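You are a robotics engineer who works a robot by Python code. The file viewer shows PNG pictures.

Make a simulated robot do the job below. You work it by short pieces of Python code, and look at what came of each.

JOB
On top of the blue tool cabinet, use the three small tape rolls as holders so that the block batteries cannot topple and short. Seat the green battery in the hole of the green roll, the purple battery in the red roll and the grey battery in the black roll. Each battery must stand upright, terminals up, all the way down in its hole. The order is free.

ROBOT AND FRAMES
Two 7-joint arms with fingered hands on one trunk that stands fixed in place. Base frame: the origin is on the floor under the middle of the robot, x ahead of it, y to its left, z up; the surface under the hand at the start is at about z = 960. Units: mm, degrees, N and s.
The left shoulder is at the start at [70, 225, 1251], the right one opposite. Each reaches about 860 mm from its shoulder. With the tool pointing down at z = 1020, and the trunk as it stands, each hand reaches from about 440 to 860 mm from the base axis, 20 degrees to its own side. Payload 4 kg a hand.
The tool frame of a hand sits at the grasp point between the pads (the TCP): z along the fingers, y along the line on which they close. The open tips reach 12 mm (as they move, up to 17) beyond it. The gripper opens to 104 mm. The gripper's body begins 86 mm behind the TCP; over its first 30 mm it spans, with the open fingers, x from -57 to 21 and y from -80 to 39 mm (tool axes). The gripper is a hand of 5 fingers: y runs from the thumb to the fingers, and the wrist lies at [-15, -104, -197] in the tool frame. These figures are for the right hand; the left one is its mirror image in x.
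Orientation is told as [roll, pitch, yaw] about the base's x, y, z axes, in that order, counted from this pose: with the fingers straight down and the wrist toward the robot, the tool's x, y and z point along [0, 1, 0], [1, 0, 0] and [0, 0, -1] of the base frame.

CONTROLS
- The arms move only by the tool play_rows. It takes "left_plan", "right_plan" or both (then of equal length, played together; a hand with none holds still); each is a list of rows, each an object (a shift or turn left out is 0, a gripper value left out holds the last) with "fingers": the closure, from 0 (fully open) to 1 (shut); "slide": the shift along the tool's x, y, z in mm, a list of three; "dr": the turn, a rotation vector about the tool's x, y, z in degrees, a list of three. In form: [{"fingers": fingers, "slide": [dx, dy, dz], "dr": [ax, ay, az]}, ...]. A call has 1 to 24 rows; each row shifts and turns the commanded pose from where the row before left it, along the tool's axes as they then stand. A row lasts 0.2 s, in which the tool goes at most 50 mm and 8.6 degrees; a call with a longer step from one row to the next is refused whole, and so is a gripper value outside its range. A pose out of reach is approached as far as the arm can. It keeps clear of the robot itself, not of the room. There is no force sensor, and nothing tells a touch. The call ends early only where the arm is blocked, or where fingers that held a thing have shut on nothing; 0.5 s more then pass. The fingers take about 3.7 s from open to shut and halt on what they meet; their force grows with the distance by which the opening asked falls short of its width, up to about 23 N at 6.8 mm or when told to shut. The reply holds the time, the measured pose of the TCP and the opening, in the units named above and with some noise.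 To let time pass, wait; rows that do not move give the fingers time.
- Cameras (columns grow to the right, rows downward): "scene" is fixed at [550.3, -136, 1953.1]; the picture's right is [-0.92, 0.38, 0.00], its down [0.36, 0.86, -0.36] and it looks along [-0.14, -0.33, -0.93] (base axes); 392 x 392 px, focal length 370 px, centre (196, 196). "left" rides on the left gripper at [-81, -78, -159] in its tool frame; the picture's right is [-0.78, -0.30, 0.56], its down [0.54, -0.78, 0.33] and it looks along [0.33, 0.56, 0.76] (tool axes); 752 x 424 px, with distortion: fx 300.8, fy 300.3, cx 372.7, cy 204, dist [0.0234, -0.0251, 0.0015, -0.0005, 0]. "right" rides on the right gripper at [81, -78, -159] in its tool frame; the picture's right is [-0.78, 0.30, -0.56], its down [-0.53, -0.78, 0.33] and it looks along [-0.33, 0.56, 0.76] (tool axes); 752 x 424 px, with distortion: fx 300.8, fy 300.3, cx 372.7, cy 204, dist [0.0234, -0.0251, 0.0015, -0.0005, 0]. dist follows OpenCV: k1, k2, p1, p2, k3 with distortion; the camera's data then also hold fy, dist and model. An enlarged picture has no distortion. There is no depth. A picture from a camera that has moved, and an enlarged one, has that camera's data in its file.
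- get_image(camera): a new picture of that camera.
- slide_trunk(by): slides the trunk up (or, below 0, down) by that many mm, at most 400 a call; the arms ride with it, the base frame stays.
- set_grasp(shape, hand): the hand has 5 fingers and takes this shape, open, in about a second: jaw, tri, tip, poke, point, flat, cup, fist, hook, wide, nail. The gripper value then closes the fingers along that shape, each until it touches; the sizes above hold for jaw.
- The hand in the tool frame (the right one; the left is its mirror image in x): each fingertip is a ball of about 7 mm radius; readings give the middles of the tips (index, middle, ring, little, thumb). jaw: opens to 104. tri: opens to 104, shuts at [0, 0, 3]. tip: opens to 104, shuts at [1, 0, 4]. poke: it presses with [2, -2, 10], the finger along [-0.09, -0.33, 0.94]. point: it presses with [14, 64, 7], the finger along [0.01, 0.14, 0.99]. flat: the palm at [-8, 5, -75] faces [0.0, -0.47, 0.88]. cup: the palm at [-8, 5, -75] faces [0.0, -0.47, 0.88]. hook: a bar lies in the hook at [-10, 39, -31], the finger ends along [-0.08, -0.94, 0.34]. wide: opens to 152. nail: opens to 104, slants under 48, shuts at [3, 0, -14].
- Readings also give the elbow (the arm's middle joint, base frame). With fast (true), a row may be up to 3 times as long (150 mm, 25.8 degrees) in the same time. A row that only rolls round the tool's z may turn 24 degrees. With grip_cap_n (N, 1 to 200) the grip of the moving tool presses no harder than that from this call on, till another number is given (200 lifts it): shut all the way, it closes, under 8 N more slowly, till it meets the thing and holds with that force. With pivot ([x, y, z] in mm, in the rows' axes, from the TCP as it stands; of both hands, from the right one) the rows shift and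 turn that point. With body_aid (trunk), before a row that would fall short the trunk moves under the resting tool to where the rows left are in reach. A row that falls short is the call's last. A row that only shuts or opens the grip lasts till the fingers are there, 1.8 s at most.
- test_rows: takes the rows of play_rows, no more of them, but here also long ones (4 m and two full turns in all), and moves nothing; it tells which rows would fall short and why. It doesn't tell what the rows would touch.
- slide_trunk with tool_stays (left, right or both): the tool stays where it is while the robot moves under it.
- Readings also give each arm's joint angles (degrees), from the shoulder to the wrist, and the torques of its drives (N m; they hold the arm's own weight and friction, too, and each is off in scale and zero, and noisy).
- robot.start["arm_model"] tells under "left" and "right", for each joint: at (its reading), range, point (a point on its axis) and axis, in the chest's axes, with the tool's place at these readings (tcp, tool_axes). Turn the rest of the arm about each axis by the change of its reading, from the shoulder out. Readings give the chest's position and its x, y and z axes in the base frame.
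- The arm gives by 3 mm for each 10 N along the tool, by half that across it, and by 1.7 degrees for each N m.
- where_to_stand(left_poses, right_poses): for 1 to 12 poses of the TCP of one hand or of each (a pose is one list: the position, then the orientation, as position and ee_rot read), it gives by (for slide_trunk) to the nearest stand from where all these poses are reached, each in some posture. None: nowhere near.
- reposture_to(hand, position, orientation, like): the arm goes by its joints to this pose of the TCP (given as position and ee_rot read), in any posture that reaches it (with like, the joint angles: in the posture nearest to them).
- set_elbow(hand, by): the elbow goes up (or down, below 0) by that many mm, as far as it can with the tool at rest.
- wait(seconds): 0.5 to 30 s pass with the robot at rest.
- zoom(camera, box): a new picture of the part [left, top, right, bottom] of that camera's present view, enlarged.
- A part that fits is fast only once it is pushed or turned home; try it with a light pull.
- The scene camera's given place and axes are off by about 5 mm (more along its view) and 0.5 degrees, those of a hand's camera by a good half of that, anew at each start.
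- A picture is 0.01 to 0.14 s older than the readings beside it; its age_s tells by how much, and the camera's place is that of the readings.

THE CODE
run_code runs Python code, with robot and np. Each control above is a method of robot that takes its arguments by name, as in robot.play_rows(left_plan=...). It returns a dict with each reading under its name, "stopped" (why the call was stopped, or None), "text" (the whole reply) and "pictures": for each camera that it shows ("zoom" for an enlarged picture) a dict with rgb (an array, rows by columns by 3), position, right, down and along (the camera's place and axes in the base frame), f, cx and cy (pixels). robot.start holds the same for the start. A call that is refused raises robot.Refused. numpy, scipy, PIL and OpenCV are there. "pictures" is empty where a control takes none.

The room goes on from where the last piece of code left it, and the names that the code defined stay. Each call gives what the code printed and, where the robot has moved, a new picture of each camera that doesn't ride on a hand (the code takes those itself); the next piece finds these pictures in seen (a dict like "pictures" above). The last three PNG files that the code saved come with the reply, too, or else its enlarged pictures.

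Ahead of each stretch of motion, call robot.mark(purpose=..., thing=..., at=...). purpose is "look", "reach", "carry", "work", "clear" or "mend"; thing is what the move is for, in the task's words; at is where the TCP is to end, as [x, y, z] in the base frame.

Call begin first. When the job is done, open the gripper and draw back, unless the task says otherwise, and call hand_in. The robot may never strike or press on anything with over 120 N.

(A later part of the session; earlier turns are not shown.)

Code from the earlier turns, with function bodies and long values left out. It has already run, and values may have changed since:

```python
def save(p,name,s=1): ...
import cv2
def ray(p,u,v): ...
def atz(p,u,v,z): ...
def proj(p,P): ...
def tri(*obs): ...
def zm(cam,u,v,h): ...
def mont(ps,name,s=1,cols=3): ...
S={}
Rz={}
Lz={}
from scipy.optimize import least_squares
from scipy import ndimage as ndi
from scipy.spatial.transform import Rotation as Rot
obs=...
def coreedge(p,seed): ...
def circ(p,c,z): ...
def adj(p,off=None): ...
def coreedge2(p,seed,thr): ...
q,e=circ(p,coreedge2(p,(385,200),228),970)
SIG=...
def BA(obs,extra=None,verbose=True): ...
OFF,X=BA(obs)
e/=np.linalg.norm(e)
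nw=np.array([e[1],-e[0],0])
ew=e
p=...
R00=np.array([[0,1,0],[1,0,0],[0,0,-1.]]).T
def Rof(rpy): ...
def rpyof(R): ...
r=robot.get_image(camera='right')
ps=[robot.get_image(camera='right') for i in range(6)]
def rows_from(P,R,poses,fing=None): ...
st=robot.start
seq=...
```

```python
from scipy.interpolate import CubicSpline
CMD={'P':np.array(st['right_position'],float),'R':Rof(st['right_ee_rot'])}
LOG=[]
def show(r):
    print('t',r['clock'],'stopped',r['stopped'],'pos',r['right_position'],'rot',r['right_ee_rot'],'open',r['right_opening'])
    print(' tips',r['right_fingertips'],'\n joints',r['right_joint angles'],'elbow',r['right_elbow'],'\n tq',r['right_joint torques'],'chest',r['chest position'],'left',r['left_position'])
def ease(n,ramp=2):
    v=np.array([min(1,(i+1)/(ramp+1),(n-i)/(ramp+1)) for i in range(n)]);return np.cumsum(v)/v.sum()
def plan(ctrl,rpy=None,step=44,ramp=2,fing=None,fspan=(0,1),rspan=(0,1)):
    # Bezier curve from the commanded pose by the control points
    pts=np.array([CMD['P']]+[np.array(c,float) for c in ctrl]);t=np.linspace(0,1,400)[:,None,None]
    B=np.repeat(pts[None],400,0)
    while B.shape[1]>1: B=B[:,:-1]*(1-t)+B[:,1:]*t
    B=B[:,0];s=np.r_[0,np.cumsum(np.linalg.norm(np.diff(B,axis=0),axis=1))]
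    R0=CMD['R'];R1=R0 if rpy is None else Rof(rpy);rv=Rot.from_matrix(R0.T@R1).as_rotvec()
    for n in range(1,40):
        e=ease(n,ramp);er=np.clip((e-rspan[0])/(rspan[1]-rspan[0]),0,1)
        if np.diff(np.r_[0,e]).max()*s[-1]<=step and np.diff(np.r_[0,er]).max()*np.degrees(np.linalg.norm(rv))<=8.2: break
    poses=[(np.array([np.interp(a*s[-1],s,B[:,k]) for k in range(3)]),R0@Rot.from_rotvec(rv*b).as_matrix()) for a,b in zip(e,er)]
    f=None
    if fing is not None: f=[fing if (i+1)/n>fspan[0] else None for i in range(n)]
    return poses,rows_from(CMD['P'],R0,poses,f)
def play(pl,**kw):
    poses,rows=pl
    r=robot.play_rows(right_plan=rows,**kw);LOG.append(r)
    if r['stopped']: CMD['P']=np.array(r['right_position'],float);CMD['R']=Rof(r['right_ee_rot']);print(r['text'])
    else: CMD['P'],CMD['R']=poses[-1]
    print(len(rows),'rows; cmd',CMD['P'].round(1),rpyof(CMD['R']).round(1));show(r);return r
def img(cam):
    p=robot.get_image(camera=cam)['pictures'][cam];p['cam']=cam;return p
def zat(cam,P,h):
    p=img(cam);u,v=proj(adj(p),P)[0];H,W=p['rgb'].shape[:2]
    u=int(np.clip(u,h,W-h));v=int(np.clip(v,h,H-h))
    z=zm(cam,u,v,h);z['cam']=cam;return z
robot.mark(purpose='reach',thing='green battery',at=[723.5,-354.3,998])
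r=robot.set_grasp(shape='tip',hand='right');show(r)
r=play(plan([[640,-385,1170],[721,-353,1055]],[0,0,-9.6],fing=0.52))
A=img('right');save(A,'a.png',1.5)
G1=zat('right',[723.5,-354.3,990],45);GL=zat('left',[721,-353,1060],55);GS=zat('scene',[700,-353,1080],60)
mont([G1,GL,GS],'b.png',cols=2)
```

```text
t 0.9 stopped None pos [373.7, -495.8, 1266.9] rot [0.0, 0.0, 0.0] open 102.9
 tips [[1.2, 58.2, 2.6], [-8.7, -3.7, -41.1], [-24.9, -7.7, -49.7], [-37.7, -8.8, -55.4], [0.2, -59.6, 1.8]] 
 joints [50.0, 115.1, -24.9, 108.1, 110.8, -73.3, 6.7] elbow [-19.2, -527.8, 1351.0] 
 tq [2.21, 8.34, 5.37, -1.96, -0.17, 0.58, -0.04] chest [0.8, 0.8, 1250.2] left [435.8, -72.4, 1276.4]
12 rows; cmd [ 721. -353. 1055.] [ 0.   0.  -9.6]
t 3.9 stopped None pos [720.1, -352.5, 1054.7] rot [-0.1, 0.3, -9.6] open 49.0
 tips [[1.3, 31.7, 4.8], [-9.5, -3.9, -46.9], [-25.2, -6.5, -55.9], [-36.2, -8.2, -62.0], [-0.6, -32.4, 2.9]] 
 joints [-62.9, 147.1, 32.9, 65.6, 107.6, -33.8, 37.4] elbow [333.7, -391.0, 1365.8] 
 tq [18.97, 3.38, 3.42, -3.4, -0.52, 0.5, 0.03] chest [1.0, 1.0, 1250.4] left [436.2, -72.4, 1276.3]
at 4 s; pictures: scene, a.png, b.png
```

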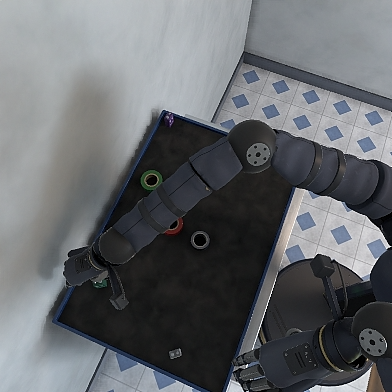

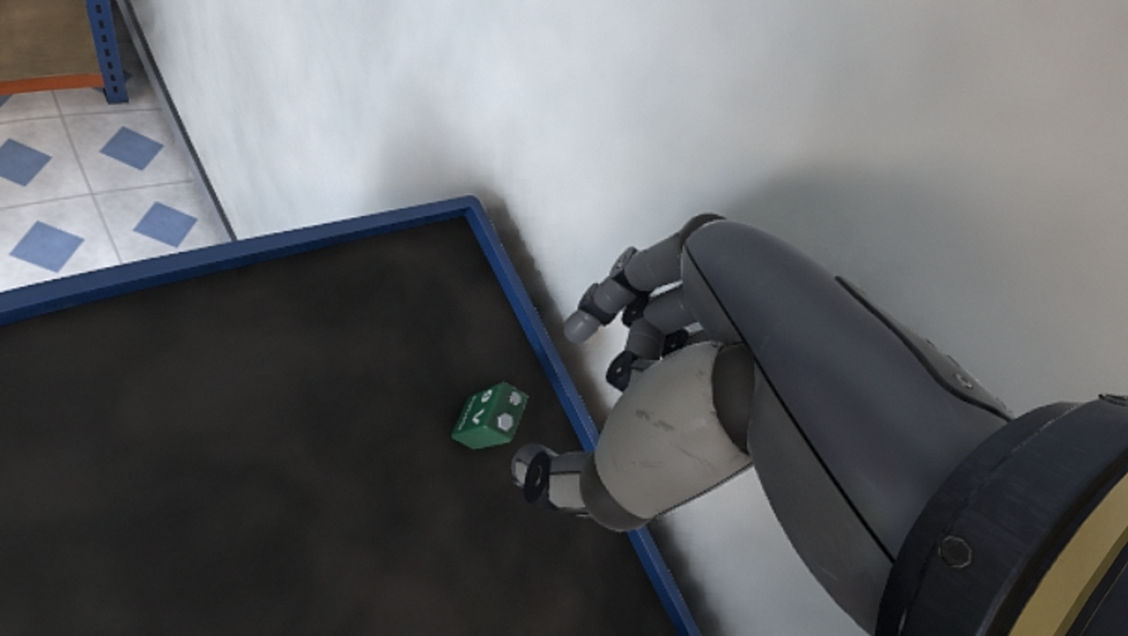

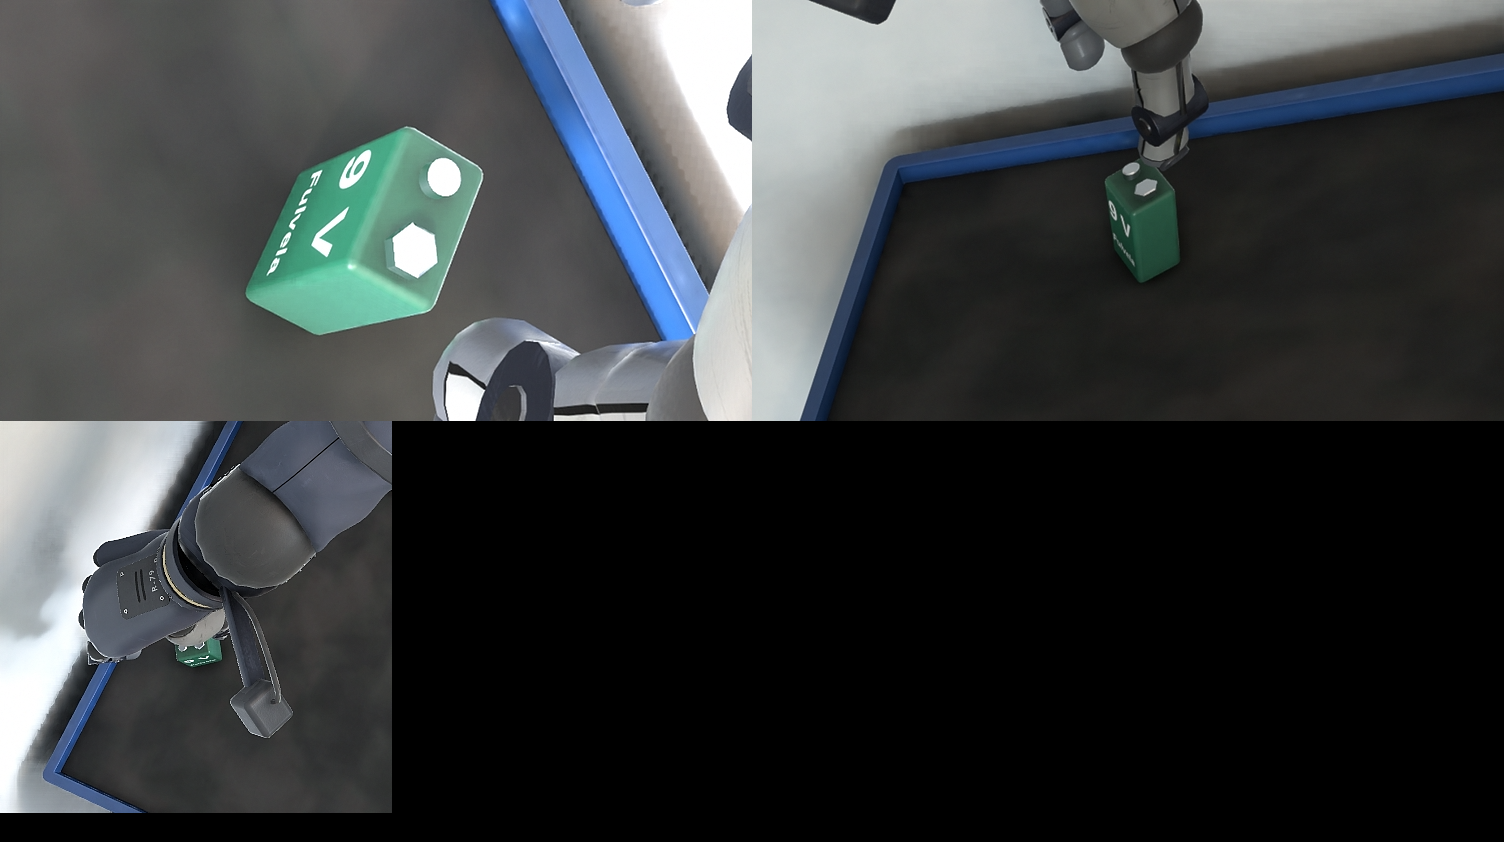

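```python
def pose(r): return np.array(r['right_position'],float),Rof(r['right_ee_rot'])
P1,R1=pose(r);tipI=P1+R1@np.array(r['right_fingertips'][0]);tipT=P1+R1@np.array(r['right_fingertips'][4])
print(proj(adj(G1),[X['g_r'],X['g_h']]))
C1=zat('right',X['c1_top'],30);I1=zat('right',tipI,30);IL=zat('left',tipI+[0,0,-20],30);IS=zat('scene',tipI,30)
print(proj(adj(C1),[X['c1_top'],X['c1_bot']]),proj(adj(I1),tipI),proj(adj(IL),[tipI,tipT]),proj(adj(IS),tipI))
mont([C1,I1,IL,IS],'b.png',cols=2)
S['pb2']=zat('scene',[382,-743,990],17);save(S['pb2'],'a.png',2)
```

```text
[[435.72158969 160.63625569]
 [406.21661373 233.01697991]]
[[378.18216967 212.32750588]
 [349.32834061 251.4430956 ]] [[381.77897613 216.444889  ]] [[364.84929296 101.9383971 ]
 [515.50716337 259.1774419 ]] [[199.33291215 200.48088198]]
at 4 s; pictures: b.png, a.png
```

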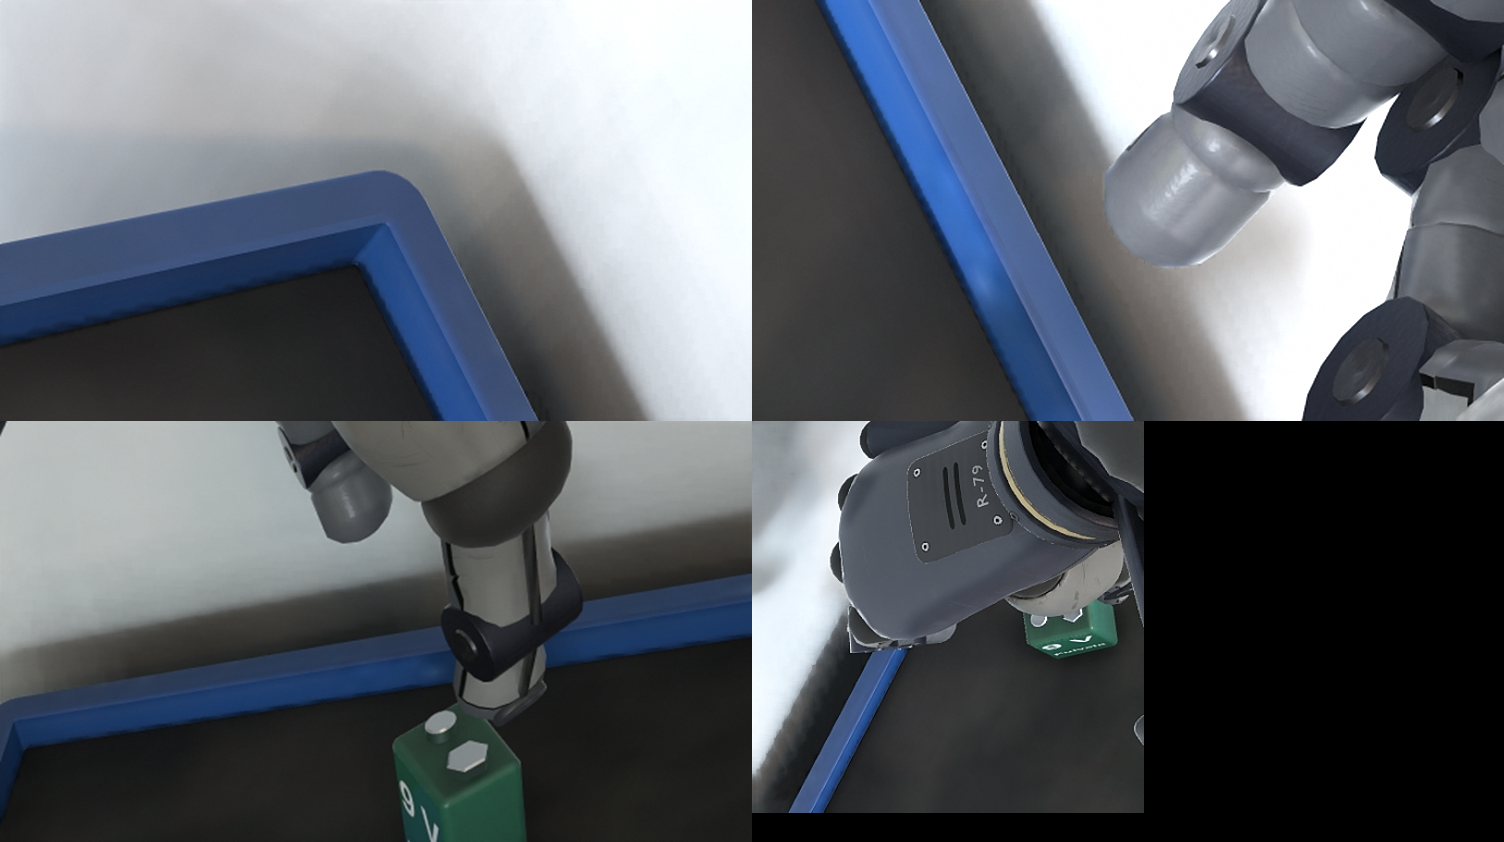

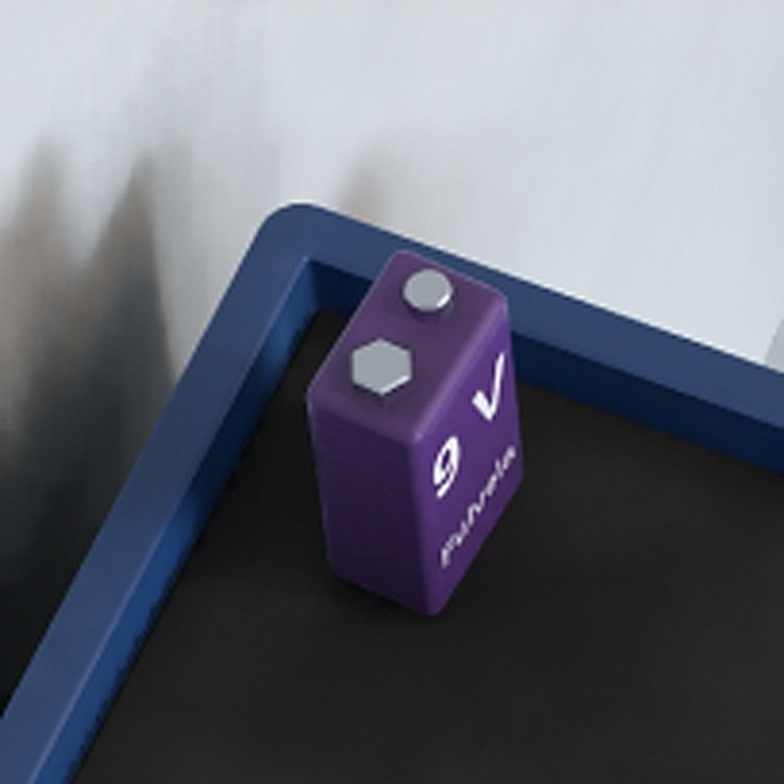

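```python
obs['g_r'].append((G1,444.5,177.5));obs['g_h'].append((G1,415,250.5))
obs['c1_top'].append((C1,388,222));obs['c1_bot'].append((C1,357,264))
obs['I1']=[(I1,420,198),(IL,352,86),(IS,187,207)]
KNOWN={'I1':tipI}
def extra(off,X): return np.concatenate([(X[k]-v)/0.7 for k,v in KNOWN.items()])
OFF,X=BA(obs,extra);print(tipI)
c=(X['g_r']+X['g_h'])/2;print(c,R1.T@(c-P1))
```

```text
cost 12.047111962899127
scene [ 1.58 -3.93  7.27  0.09  0.29  0.01] [2.87 2.59 2.1  0.14 0.17 0.1 ]
left [ 1.39 -0.08 -1.14  0.15  0.1   0.1 ] [1.44 1.26 1.67 0.11 0.15 0.13]
right [-4.54  2.22  6.6   0.1  -0.09 -0.03] [0.79 0.81 1.51 0.09 0.09 0.09]
g_r [ 726.  -355.4 1005.2] [0.8 0.8 1.1]
g_h [ 713.3 -353.2 1005.2] [0.8 0.8 1.1]
y_r [ 595.3 -124.3 1005.2] [1.  1.  1.1]
y_h [ 608.2 -125.5 1005.3] [1.  1.  1.1]
p_r [ 375.2 -744.  1005.2] [1.2 1.5 1.1]
p_h [ 385.1 -735.9 1005.3] [1.2 1.4 1.1]
gr [ 498.  -575.   977.2] [1.1 1.1 1.6]
rr [ 492.  -434.4  977.4] [1.  0.9 1.5]
kr [ 438.4 -359.4  983.1] [1.  1.  1.4]
c1_top [ 851.6 -311.2  967.4] [1.1 0.8 1.4]
c1_bot [ 850.1 -311.2  958. ] [1.1 0.8 1.4]
c2_top [ 380.7 -780.8  967.4] [1.4 1.8 1.4]
I1 [ 751.8 -356.4 1050.2] [0.7 0.7 0.7]
[ 751.5462555  -356.50877085 1049.73182416]
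[ 719.68951667 -354.32653229 1005.20034112] [-1.78301365  0.15905336 49.50269195]
at 4 s; pictures: none, as the robot has not moved
```

```python
robot.mark(purpose='reach',thing='green battery',at=[720,-354.7,996])
r=play(plan([[720.5,-355,1030],[720.5,-355,996.3]],step=22,ramp=1))
P2,R2=pose(r)
G2=zat('right',P2+[0,0,-10],62);GL=zat('left',P2,30)
print(proj(adj(G2),[X['g_r'],X['g_h'],P2+R2@np.array(r['right_fingertips'][0]),P2+R2@np.array(r['right_fingertips'][4])]))
print(R2.T@(c-P2))
mont([G2,GL],'b.png',cols=1,s=1.5)
```

```text
4 rows; cmd [ 720.5 -355.   996.3] [ 0.   0.  -9.6]
t 5.0 stopped None pos [718.5, -355.8, 1016.8] rot [-0.2, 0.2, -9.6] open 49.0
 tips [[1.3, 31.7, 4.8], [-9.5, -3.9, -46.9], [-25.2, -6.5, -55.9], [-36.2, -8.2, -62.0], [-0.6, -32.4, 2.9]] 
 joints [-66.0, 147.3, 31.0, 66.1, 104.9, -29.4, 40.8] elbow [336.9, -394.3, 1352.5] 
 tq [19.11, 2.35, 3.55, -3.36, -0.32, 0.39, -0.02] chest [0.7, 0.9, 1250.4] left [436.0, -72.5, 1276.4]
[[379.68410875 175.62049304]
 [358.14578802 234.68644186]
 [436.03758401  66.46043991]
 [345.09528003 375.28022446]]
[ 1.69167629  0.96761508 11.59051748]
at 5 s; pictures: scene, b.png
```

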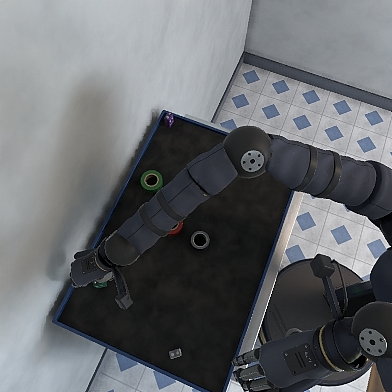

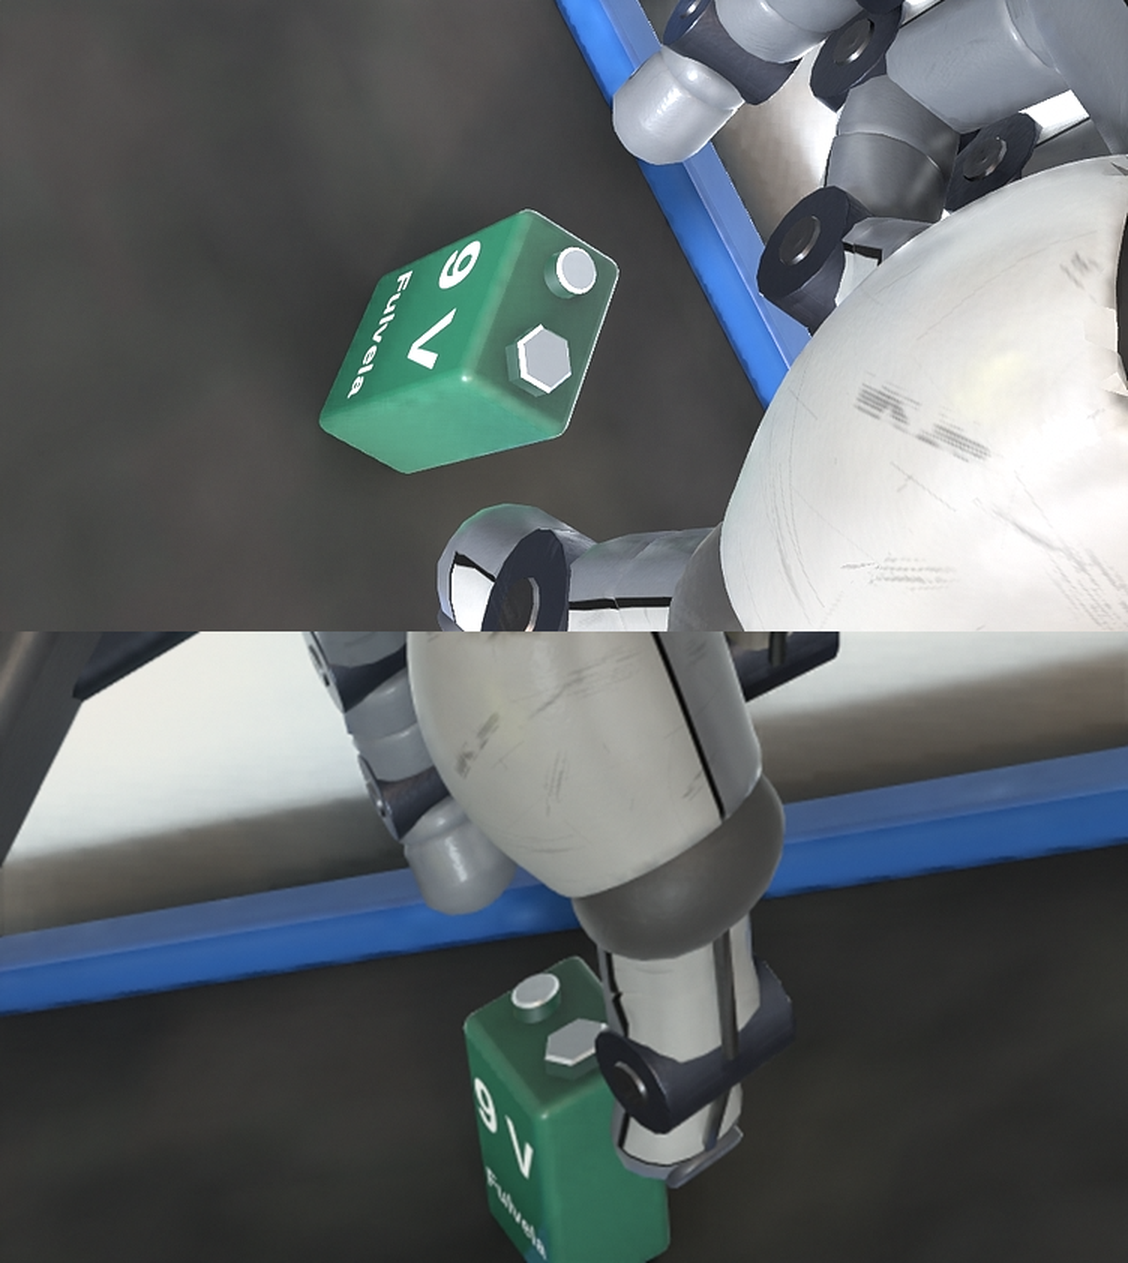

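```python
print(r['text'])
AM=st['arm_model']
def fk(q,side='right'):
    m=AM[side];Rr=np.eye(3);t=np.zeros(3);pts=[]
    for i in range(7):
        a=np.array(m['axis'][i]);a/=np.linalg.norm(a);p=np.array(m['point'][i])
        pts.append(Rr@p+t)
        Ri=Rot.from_rotvec(a*np.radians(q[i]-m['at'][i])).as_matrix()
        t=Rr@(p-Ri@p)+t;Rr=Rr@Ri
    return Rr@np.array(m['tcp'])+t,Rr@np.array(m['tool_axes']).T,np.array(pts)
ch=np.array(r['chest position'])
p_,R_,pts=fk(r['right_joint angles']);print(p_+ch,rpyof(R_),pts[3]+ch)
lo,hi=np.array(AM['right']['range']).T
def ik(P,R,dz,q0):
    def f(q):
        p,Rq,_=fk(q)
        m=np.minimum(q-lo,hi-q)
        return np.r_[p+ch+[0,0,dz]-P,5*Rot.from_matrix(Rq@R.T).as_rotvec(degrees=True),1.0*np.exp(-m/12)]
    s=least_squares(f,q0);q=s.x
    return q,np.minimum(q-lo,hi-q).min(),np.linalg.norm(s.fun[:6]),fk(q)[2][3]+ch+[0,0,dz]
T={'gb':([720,-354,996],-9.6),'gr':([498,-575,996],-35),'pb':([380,-740,996],-51),'rr':([492,-434,996],-35),'yb':([602,-125,996],-5.3),'yb2':([602,-125,996],84.7),'kr':([438,-359,996],-5.3)}
for dz in(0,-60,-120,-180,-240):
    print(dz)
    for k,(P,y) in T.items():
        q,m,e,el=ik(np.array(P),Rof([0,0,y]),dz,np.array(r['right_joint angles']));print('  ',k,q.round(0),'margin',round(m,1),'err',round(e,1),el.round(0))
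```

```text
clock: 5.0
left_position: [436.0, -72.5, 1276.4]
left_ee_rot: [0.0, 0.0, 0.1]
left_opening: 103.5
left_shape: jaw
left_fingertips: [[-5.9, 58.3, 2.6], [11.8, 59.5, 3.7], [27.5, 59.9, 0.3], [43.5, 57.1, -18.5], [0.1, -59.1, 1.5]]
left_joint angles: [136.1, 8.1, -95.9, 99.5, -81.8, 84.0, -89.4]
left_joint torques: [11.68, 3.89, 5.68, -3.85, -0.66, -0.12, 0.12]
left_elbow: [299.6, 251.3, 1485.3]
right_position: [718.5, -355.8, 1016.8]
right_ee_rot: [-0.2, 0.2, -9.6]
right_opening: 49.0
right_shape: tip
right_fingertips: [[1.3, 31.7, 4.8], [-9.5, -3.9, -46.9], [-25.2, -6.5, -55.9], [-36.2, -8.2, -62.0], [-0.6, -32.4, 2.9]]
right_joint angles: [-66.0, 147.3, 31.0, 66.1, 104.9, -29.4, 40.8]
right_joint torques: [19.11, 2.35, 3.55, -3.36, -0.32, 0.39, -0.02]
right_elbow: [336.9, -394.3, 1352.5]
right hand out of reach, approached as far as the arm can: row 3 (row 3: joint 1, 2 at its end (1 is at the shoulder); short by 11.0 mm and 0.0 degrees)
right joints allow a turn about the tool's z of: [0.0, 0.0]
trunk travel left (down, up): [-746.0, 194.0]
chest position: [0.7, 0.9, 1250.4]
chest axes: [[1.0, 0.0, 0.0], [0.0, 1.0, 0.0001], [0.0, -0.0001, 1.0]]
[ 718.06335928 -355.24136502 1017.53189137] [-0.19407978  0.0340917  -9.63834401] [ 336.25845385 -393.45008563 1350.11062059]
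0
   gb [-69. 148.  31.  65. 104. -28.  42.] margin -2.8 err 0.0 [ 342. -391. 1338.]
   gr [-23. 100.   4.  97.  63. -47.  62.] margin 42.9 err 0.0 [ 111. -549. 1295.]
   pb [ 65. 102. -82.  83.  71. -45.  46.] margin 44.9 err 0.0 [  27. -551. 1274.]
   rr [-36. 114.  13. 117.  53. -54.  95.] margin 27.2 err 0.0 [ 168. -524. 1350.]
   yb [-69. 153.  52. 101.  61. -53.  93.] margin -5.5 err 0.1 [ 356. -362. 1345.]
   yb2 [-73. 152.  47.  73. 159. -47. -77.] margin -6.9 err 0.1 [ 360. -365. 1325.]
   kr [-18.  95.   3. 131.  50. -54.  63.] margin 13.1 err 0.0 [  99. -552. 1274.]
-60
   gb [-64. 145.  37.  66. 103. -36.  38.] margin 1.8 err 0.0 [ 326. -404. 1297.]
   gr [ -9.  95.   5.  98.  66. -60.  52.] margin 46.1 err 0.0 [  95. -552. 1218.]
   pb [ 77. 103. -81.  84.  71. -57.  39.] margin 43.7 err 0.0 [  16. -550. 1206.]
   rr [-27. 109.  18. 118.  61. -63.  84.] margin 26.3 err 0.0 [ 139. -534. 1282.]
   yb [-65. 150.  57. 101.  68. -59.  86.] margin -2.7 err 0.0 [ 341. -376. 1304.]
   yb2 [-69. 150.  52.  74. 154. -52. -70.] margin -3.0 err 0.0 [ 348. -375. 1286.]
   kr [  8.  94. -10. 132.  62. -62.  55.] margin 12.0 err 0.0 [  87. -553. 1215.]
-120
   gb [-61. 143.  44.  65. 103. -45.  34.] margin 4.0 err 0.0 [ 315. -411. 1250.]
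   gr [ -5.  98.   8.  97.  72. -66.  48.] margin 47.2 err 0.0 [  94. -550. 1180.]
   pb [ 72. 103. -66.  83.  73. -66.  35.] margin 43.8 err 0.0 [  18. -549. 1156.]
   rr [-21. 108.  23. 117.  69. -71.  76.] margin 27.4 err 0.0 [ 127. -535. 1225.]
   yb [-62. 148.  64. 100.  75. -64.  78.] margin -1.0 err 0.0 [ 330. -384. 1259.]
   yb2 [-65. 149.  58.  72. 150. -59. -64.] margin -1.8 err 0.0 [ 340. -380. 1242.]
   kr [  7.  98.   2. 131.  74. -67.  51.] margin 13.3 err 0.0 [  84. -550. 1181.]
-180
   gb [-59. 143.  51.  61. 102. -54.  30.] margin 4.3 err 0.0 [ 310. -412. 1200.]
   gr [ -5. 103.  14.  94.  78. -70.  45.] margin 44.0 err 0.0 [  97. -544. 1147.]
   pb [ 52. 104. -42.  80.  78. -70.  32.] margin 42.5 err 0.0 [  25. -547. 1125.]
   rr [-17. 110.  27. 113.  77. -76.  70.] margin 30.7 err 0.0 [ 123. -530. 1183.]
   yb [-59. 147.  70.  97.  80. -71.  72.] margin -0.3 err 0.0 [ 321. -386. 1212.]
   yb2 [-63. 149.  64.  69. 146. -67. -60.] margin -1.7 err 0.0 [ 335. -380. 1194.]
   kr [  5. 103.  14. 127.  85. -71.  48.] margin 17.0 err 0.0 [  83. -544. 1150.]
-240
   gb [-58. 144.  60.  54. 101. -63.  26.] margin 3.0 err 0.0 [ 312. -404. 1147.]
   gr [ -8. 108.  22.  89.  84. -75.  41.] margin 39.1 err 0.0 [ 103. -536. 1115.]
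   pb [ 33. 107. -20.  75.  83. -75.  29.] margin 39.6 err 0.0 [  36. -541. 1098.]
   rr [-14. 114.  31. 108.  84. -81.  65.] margin 32.8 err 0.0 [ 122. -521. 1147.]
   yb [-57. 148.  77.  92.  84. -77.  66.] margin -1.0 err 0.0 [ 317. -382. 1163.]
   yb2 [-62. 150.  72.  63. 143. -76. -56.] margin -3.2 err 0.0 [ 335. -371. 1143.]
   kr [  2. 108.  24. 121.  94. -75.  44.] margin 22.7 err 0.0 [  85. -536. 1119.]
at 5 s; pictures: none, as the robot has not moved
```

```python
robot.mark(purpose='reach',thing='green battery',at=[719,-355.5,996])
r=robot.slide_trunk(by=-21);show(r)
P2,R2=pose(r)
G3=zat('right',P2+[0,0,-10],62);GL=zat('left',P2,30)
print(proj(adj(G3),[X['g_r'],X['g_h'],P2+R2@np.array(r['right_fingertips'][0]),P2+R2@np.array(r['right_fingertips'][4])])*1.5)
print(R2.T@(c-P2))
mont([G3,GL],'b.png',cols=1,s=1.5)
print(robot.test_rows(right_plan=[{'fingers':1}])['text'])
```

```text
t 5.9 stopped None pos [718.3, -356.3, 996.6] rot [-0.2, 0.2, -9.6] open 49.0
 tips [[1.3, 31.7, 4.8], [-9.5, -3.9, -46.9], [-25.2, -6.5, -55.9], [-36.2, -8.2, -62.0], [-0.6, -32.4, 2.9]] 
 joints [-66.7, 146.6, 32.9, 65.9, 103.3, -30.4, 41.1] elbow [334.0, -396.8, 1323.4] 
 tq [18.0, 2.32, 3.56, -3.44, -0.41, 0.51, 0.05] chest [-0.1, 0.1, 1230.1] left [435.2, -73.4, 1256.1]
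[[654.66625711 226.58173189]
 [623.370944   322.15671909]
 [649.35067549 100.82939297]
 [514.11722885 567.8745801 ]]
[ 2.14751273  1.01091806 -8.61147098]
every row is in reach
right fingertips at the last pose, as now bent (base frame): [[750.0, -360.0, 992.0], [712.0, -363.0, 1043.0], [707.0, -379.0, 1052.0], [704.0, -389.0, 1058.0], [685.0, -350.0, 993.0]]
at 6 s; pictures: scene, b.png
```

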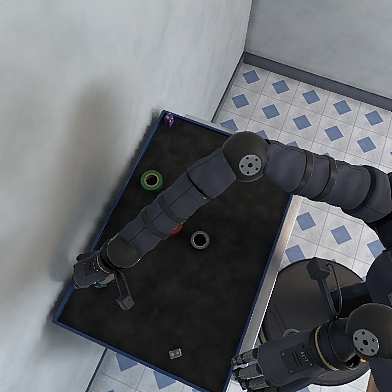

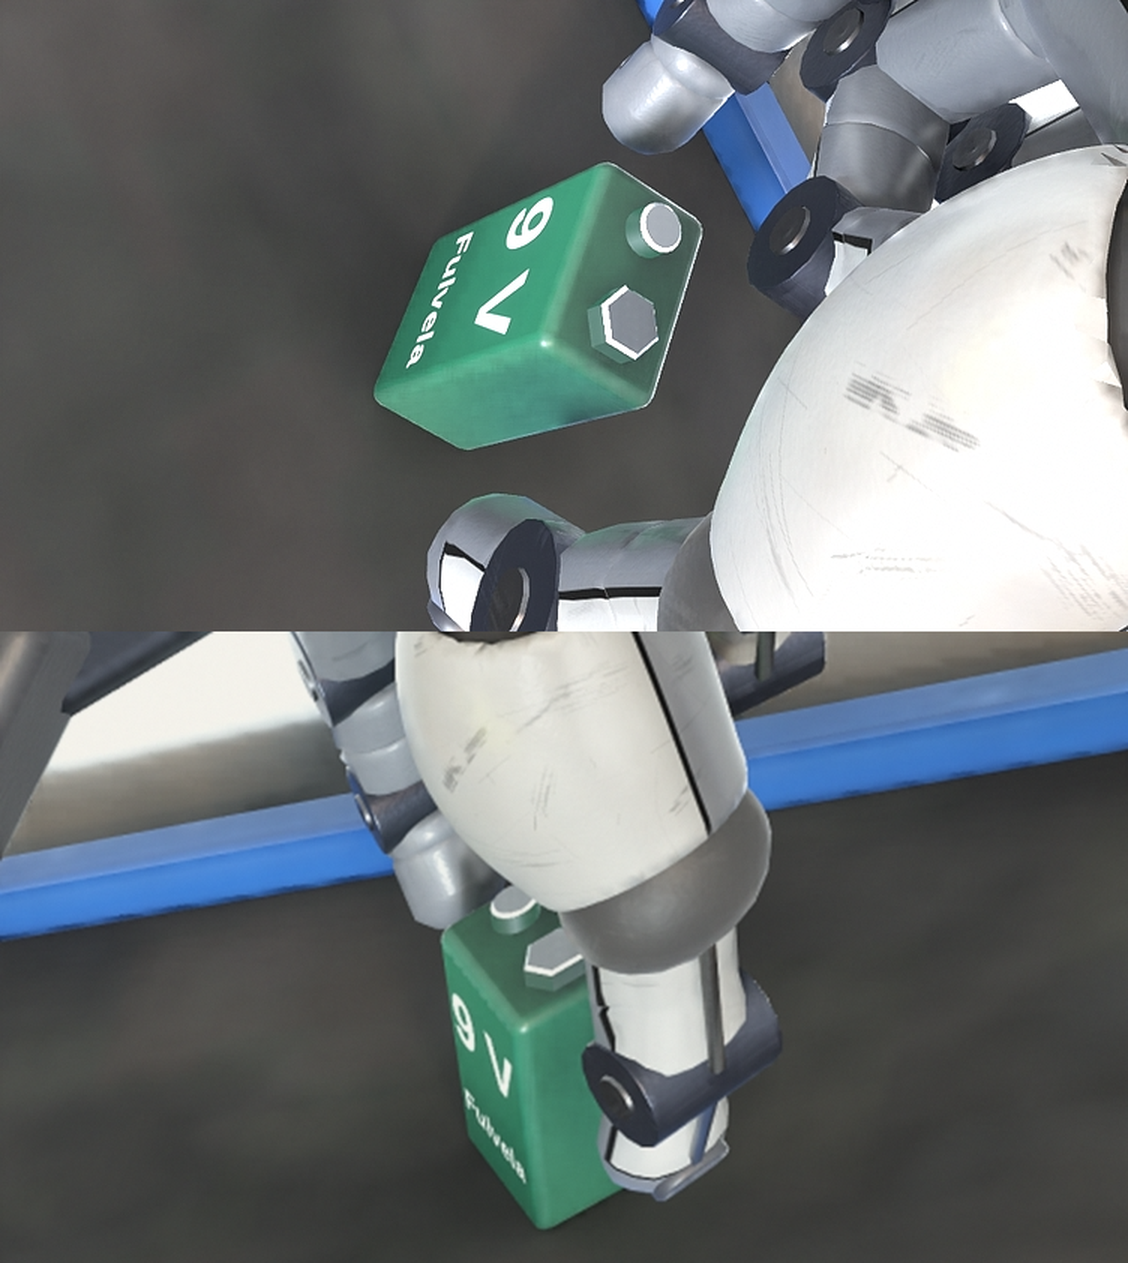

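```python
obs['g_r']+= [(G2,383.7,180),(G3,659.5/1.5,227/1.5)];obs['g_h']+=[(G2,363,239),(G3,629/1.5,323/1.5)]
rows=[{'slide':[1.7,1.2,0],'fingers':0.62},{'fingers':1}]
t=robot.test_rows(right_plan=rows)['text'];print(t)
if t.startswith('every'):
    r=robot.play_rows(right_plan=rows,grip_cap_n=10);show(r);print(r['text'].split('right_elbow')[1])
    P2,R2=pose(r)
    G4=zat('right',P2+[0,0,-10],62);GL=zat('left',P2,30)
    mont([G4,GL],'b.png',cols=1,s=1.5)
```

```text
every row is in reach
right fingertips at the last pose, as now bent (base frame): [[751.0, -358.0, 992.0], [714.0, -362.0, 1043.0], [708.0, -377.0, 1052.0], [705.0, -388.0, 1058.0], [687.0, -348.0, 993.0]]
t 8.3 stopped None pos [718.1, -355.8, 995.9] rot [-0.1, 0.2, -9.6] open 24.3
 tips [[0.7, 18.4, 3.6], [-9.0, -4.2, -53.8], [-25.2, -6.9, -60.8], [-36.3, -7.8, -66.9], [-0.5, -17.5, 1.8]] 
 joints [-66.7, 146.8, 32.8, 66.1, 103.1, -30.3, 41.5] elbow [336.4, -396.0, 1325.1] 
 tq [18.71, 2.72, 3.69, -3.56, -0.39, 0.45, -0.03] chest [0.3, -0.1, 1229.4] left [435.8, -71.3, 1255.8]
: [336.4, -396.0, 1325.1]
right joints allow a turn about the tool's z of: [0.0, 0.0]
trunk travel left (down, up): [-725.0, 215.0]
chest position: [0.3, -0.1, 1229.4]
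chest axes: [[1.0, 0.0, -0.0002], [0.0, 1.0, 0.0002], [0.0002, -0.0002, 1.0]]
at 8 s; pictures: scene, b.png
```

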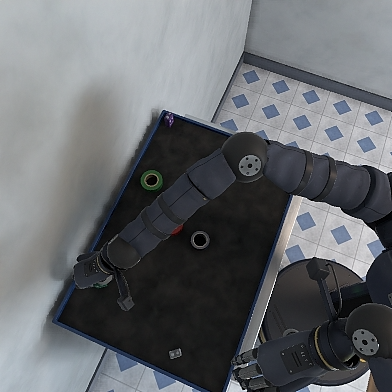

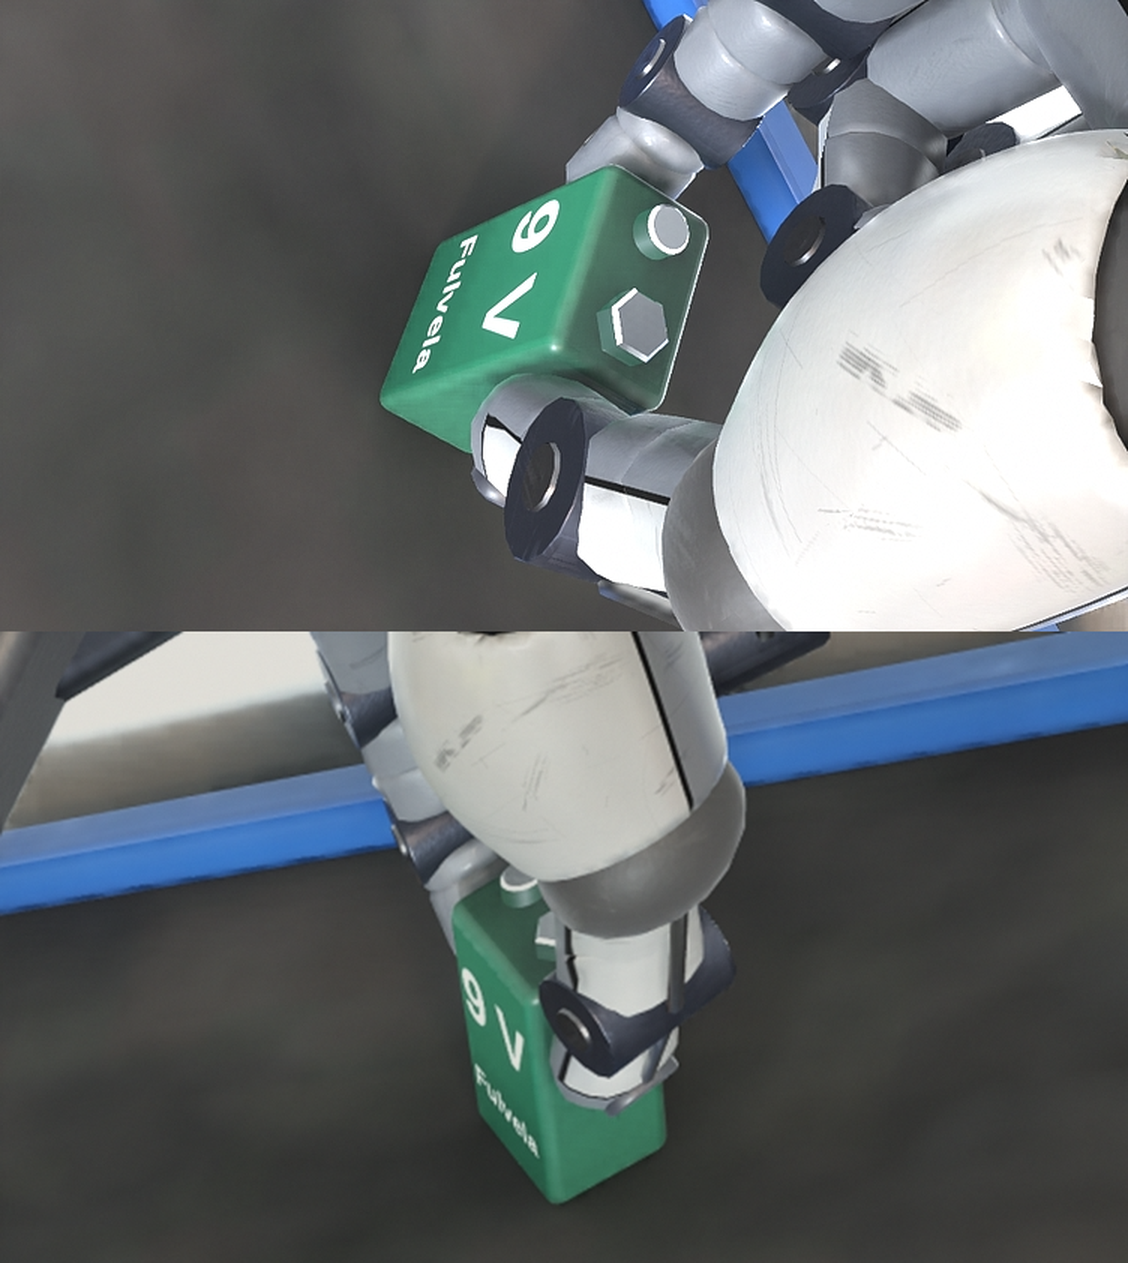

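```python
CMD['P']=np.array([718.8,-355.8,996.2]);CMD['R']=Rof([-0.1,0.1,-9.6])
pl=plan([[716,-356,1110],[560,-480,1075],[495,-570,1075],[497,-576,1028]],[0,0,-30],rspan=(0.12,0.9))
print(np.array([p for p,_ in pl[0]]).round(0))
t=robot.test_rows(right_plan=pl[1])['text'];print(t)
if t.startswith('every'):
    robot.mark(purpose='carry',thing='green battery',at=[497,-576,996])
    r=play(pl);P2,R2=pose(r)
    G5=zat('right',P2+[0,0,-25],62);GS=zat('scene',P2+[0,0,-25],25)
    mont([G5,GS],'b.png',cols=1,s=1.5)
```

```text
[[ 718. -357. 1010.]
 [ 709. -363. 1035.]
 [ 684. -384. 1059.]
 [ 654. -409. 1071.]
 [ 624. -437. 1076.]
 [ 594. -465. 1076.]
 [ 565. -494. 1073.]
 [ 537. -523. 1068.]
 [ 511. -553. 1056.]
 [ 499. -571. 1041.]
 [ 497. -576. 1028.]]
every row is in reach
right fingertips at the last pose, as now bent (base frame): [[514.0, -582.0, 1023.0], [489.0, -580.0, 1080.0], [479.0, -592.0, 1087.0], [472.0, -602.0, 1093.0], [482.0, -565.0, 1024.0]]
11 rows; cmd [ 497. -576. 1028.] [  0.   0. -30.]
t 11.0 stopped None pos [498.4, -578.7, 1023.7] rot [0.0, 0.0, -29.9] open 24.4
 tips [[0.7, 18.4, 3.6], [-9.5, -2.9, -59.1], [-24.9, -3.8, -65.8], [-36.9, -5.1, -70.8], [-0.5, -17.5, 1.8]] 
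 joints [-9.9, 108.8, -9.3, 96.8, 77.0, -41.2, 51.6] elbow [105.6, -537.8, 1328.4] 
 tq [8.21, 13.11, 5.61, -1.94, -0.69, 0.45, -0.02] chest [0.2, -0.3, 1229.5] left [435.9, -71.4, 1255.7]
at 11 s; pictures: scene, b.png
```

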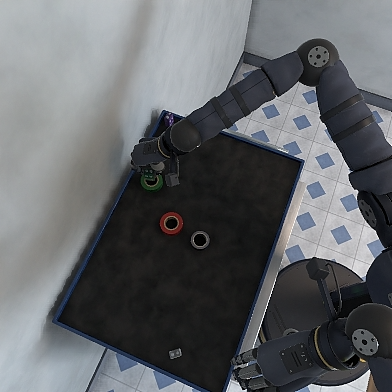

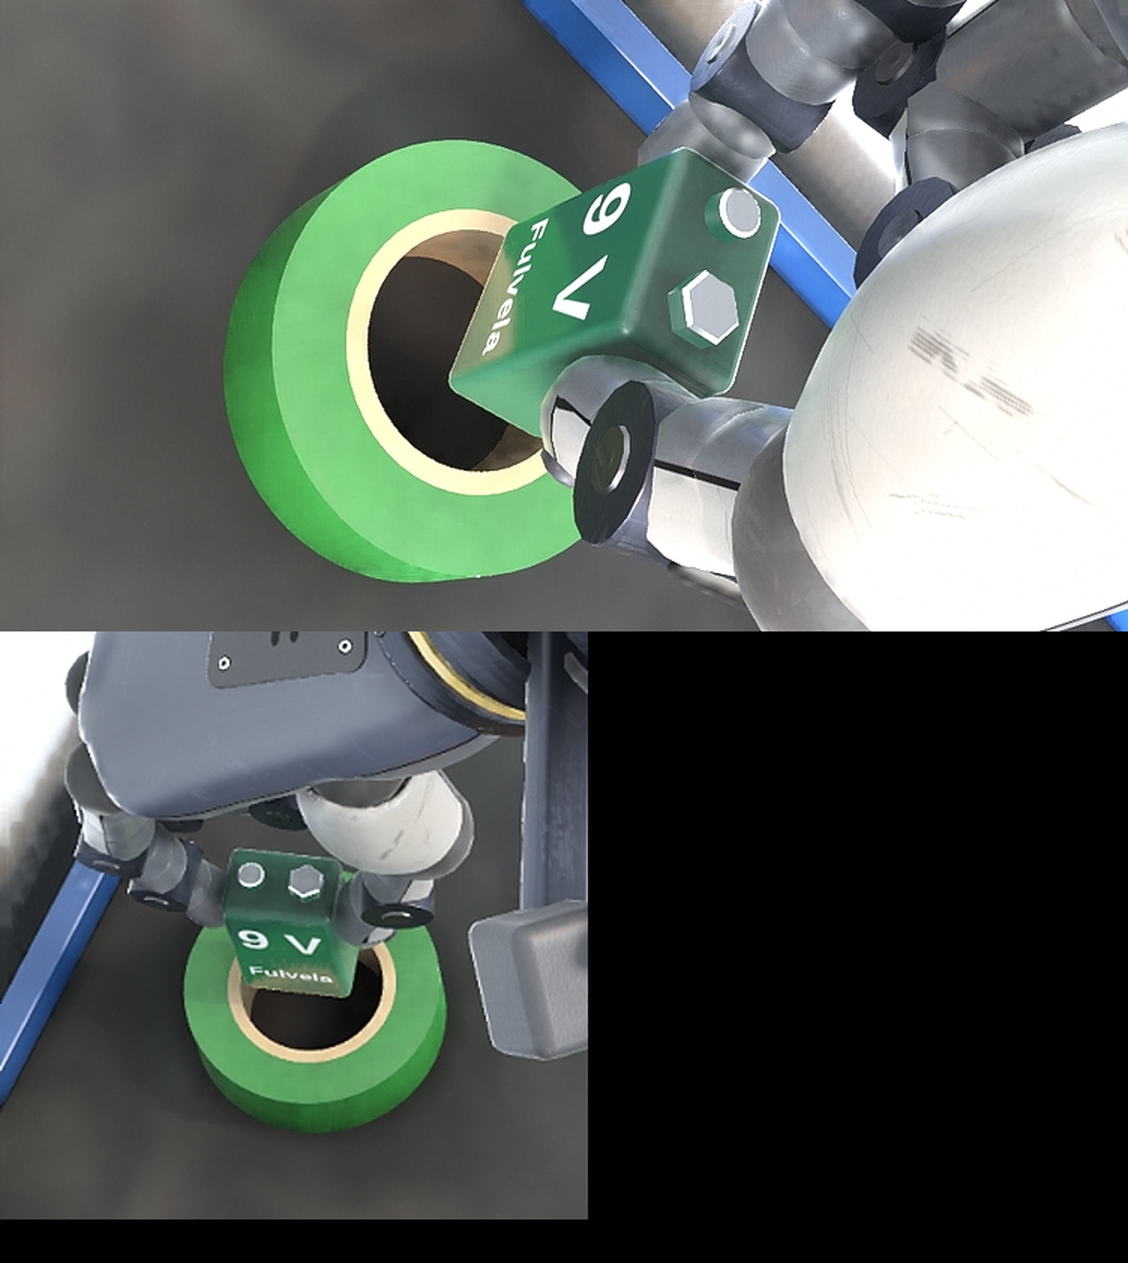

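```python
def snap(p,uv,nrm,w=6):
    im=ndi.gaussian_filter(p['rgb'].astype(float),(0.8,0.8,0));ts=np.arange(-w,w+.01,.25)
    out=[];sc=[]
    for a,n in zip(uv,nrm):
        q=a[None]+ts[:,None]*n[None]
        v=np.stack([ndi.map_coordinates(im[...,k],[q[:,1],q[:,0]],order=1,mode='nearest') for k in range(3)],1)
        g=np.linalg.norm(np.gradient(v,axis=0),axis=1)*4;g=ndi.gaussian_filter1d(g,2);i=g.argmax();out.append(q[i]);sc.append(g[i])
    return np.array(out),np.array(sc)
def ringfit(p,C,rad,ws=(7,4,2.5),amask=None):
    pa=adj(p);q=np.array([C[0],C[1],rad]);z=C[2];a=np.radians(np.arange(0,360,3))
    for w in ws:
        d=np.stack([np.cos(a),np.sin(a),0*a],1);Pc=np.array([q[0],q[1],z])
        uv=proj(pa,Pc+q[2]*d);n=proj(pa,Pc+(q[2]+1)*d)-uv;n/=np.linalg.norm(n,axis=1)[:,None]
        e,sc=snap(p,uv,n,w)
        mid=proj(pa,Pc+(q[2]-1.5)*d).round().astype(int);H,W=p['rgb'].shape[:2]
        col=p['rgb'][np.clip(mid[:,1],0,H-1),np.clip(mid[:,0],0,W-1)].astype(float)
        ok=(sc>8)&(col[:,0]>150)&(col[:,1]>140)&(col[:,0]>=col[:,2])
        Q=np.array([atz(pa,u,v,z) for u,v in e[ok]])[:,:2]
        s=least_squares(lambda q:np.linalg.norm(Q-q[:2],axis=1)-q[2],q,loss='cauchy',f_scale=0.2);q=s.x
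    return q,np.median(np.abs(s.fun)),ok.sum(),proj(pa,[q[0],q[1],z])[0]
def ringpts(p,pts,z,s=1):
    q,e=circ(adj(p),np.array(pts,float)/s,z);return q
q0=ringpts(G5,[(346,340),(463,208),(480,495),(385,240),(385,450)],977.3,1.5);print(q0)
q,e,n,uv=ringfit(G5,[*q0[:2],977.3],q0[2]);print(q,e,n);obs['gr'].append((G5,*uv))
print(ringfit(GS,X['gr'],20.4))
obs['h1_r']=[(G5,740/1.5,212/1.5),(GS,251/1.5,(874-631.5)/1.5)]
obs['h1_h']=[(G5,711/1.5,307.5/1.5),(GS,306/1.5,(880.5-631.5)/1.5)]
OFF,X=BA(obs,extra)
h=(X['h1_r']+X['h1_h'])/2;print('top',h,R2.T@(h-P2),'hole',R2.T@(X['gr']-P2))
```

```text
[ 498.02372527 -576.37538234   20.52138662]
[ 497.97634651 -576.25650547   20.38984798] 0.01670755167164728 81
(array([ 498.03093946, -575.1095961 ,   20.38027063]), np.float64(0.020977892005356935), np.int64(76), array([207.48245977, 234.80478855]))
cost 18.575493630642878
scene [ 2.28 -4.89  6.67  0.07  0.26 -0.07] [2.81 2.47 1.4  0.13 0.16 0.09]
left [ 1.75  0.24 -2.03  0.11  0.08  0.02] [1.32 1.2  1.43 0.11 0.15 0.11]
right [-5.18  2.35  5.79  0.12  0.01 -0.1 ] [0.72 0.74 1.05 0.07 0.07 0.07]
g_r [ 725.4 -355.4 1005.8] [0.8 0.7 1.1]
g_h [ 712.7 -353.2 1005.8] [0.7 0.7 1.1]
y_r [ 594.4 -124.4 1005.7] [0.8 0.7 1.1]
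y_h [ 607.3 -125.6 1005.7] [0.8 0.7 1.1]
p_r [ 375.1 -744.4 1005.8] [0.9 1.1 1.1]
p_h [ 385.  -736.4 1005.8] [0.9 1.1 1.1]
gr [ 497.6 -575.1  978.3] [0.7 0.9 1.5]
rr [ 491.4 -434.5  978.2] [0.8 0.7 1.5]
kr [ 437.7 -359.6  984. ] [0.7 0.7 1.3]
c1_top [ 851.2 -311.   967.8] [1.1 0.7 1.3]
c1_bot [ 849.7 -310.9  958.4] [1.1 0.7 1.4]
c2_top [ 380.6 -781.4  967.8] [1.  1.4 1.4]
I1 [ 751.6 -356.4 1050.2] [0.6 0.6 0.7]
h1_r [ 503.9 -580.3 1036.6] [0.7 1.5 2.1]
h1_h [ 492.7 -573.8 1037. ] [0.7 1.6 2.4]
top [ 498.30548072 -577.026149   1036.8133205 ] [  1.40393929  -0.91633266 -13.1133205 ] hole [ 2.67690187 -2.48026948 45.40458814]
at 11 s; pictures: none, as the robot has not moved
```

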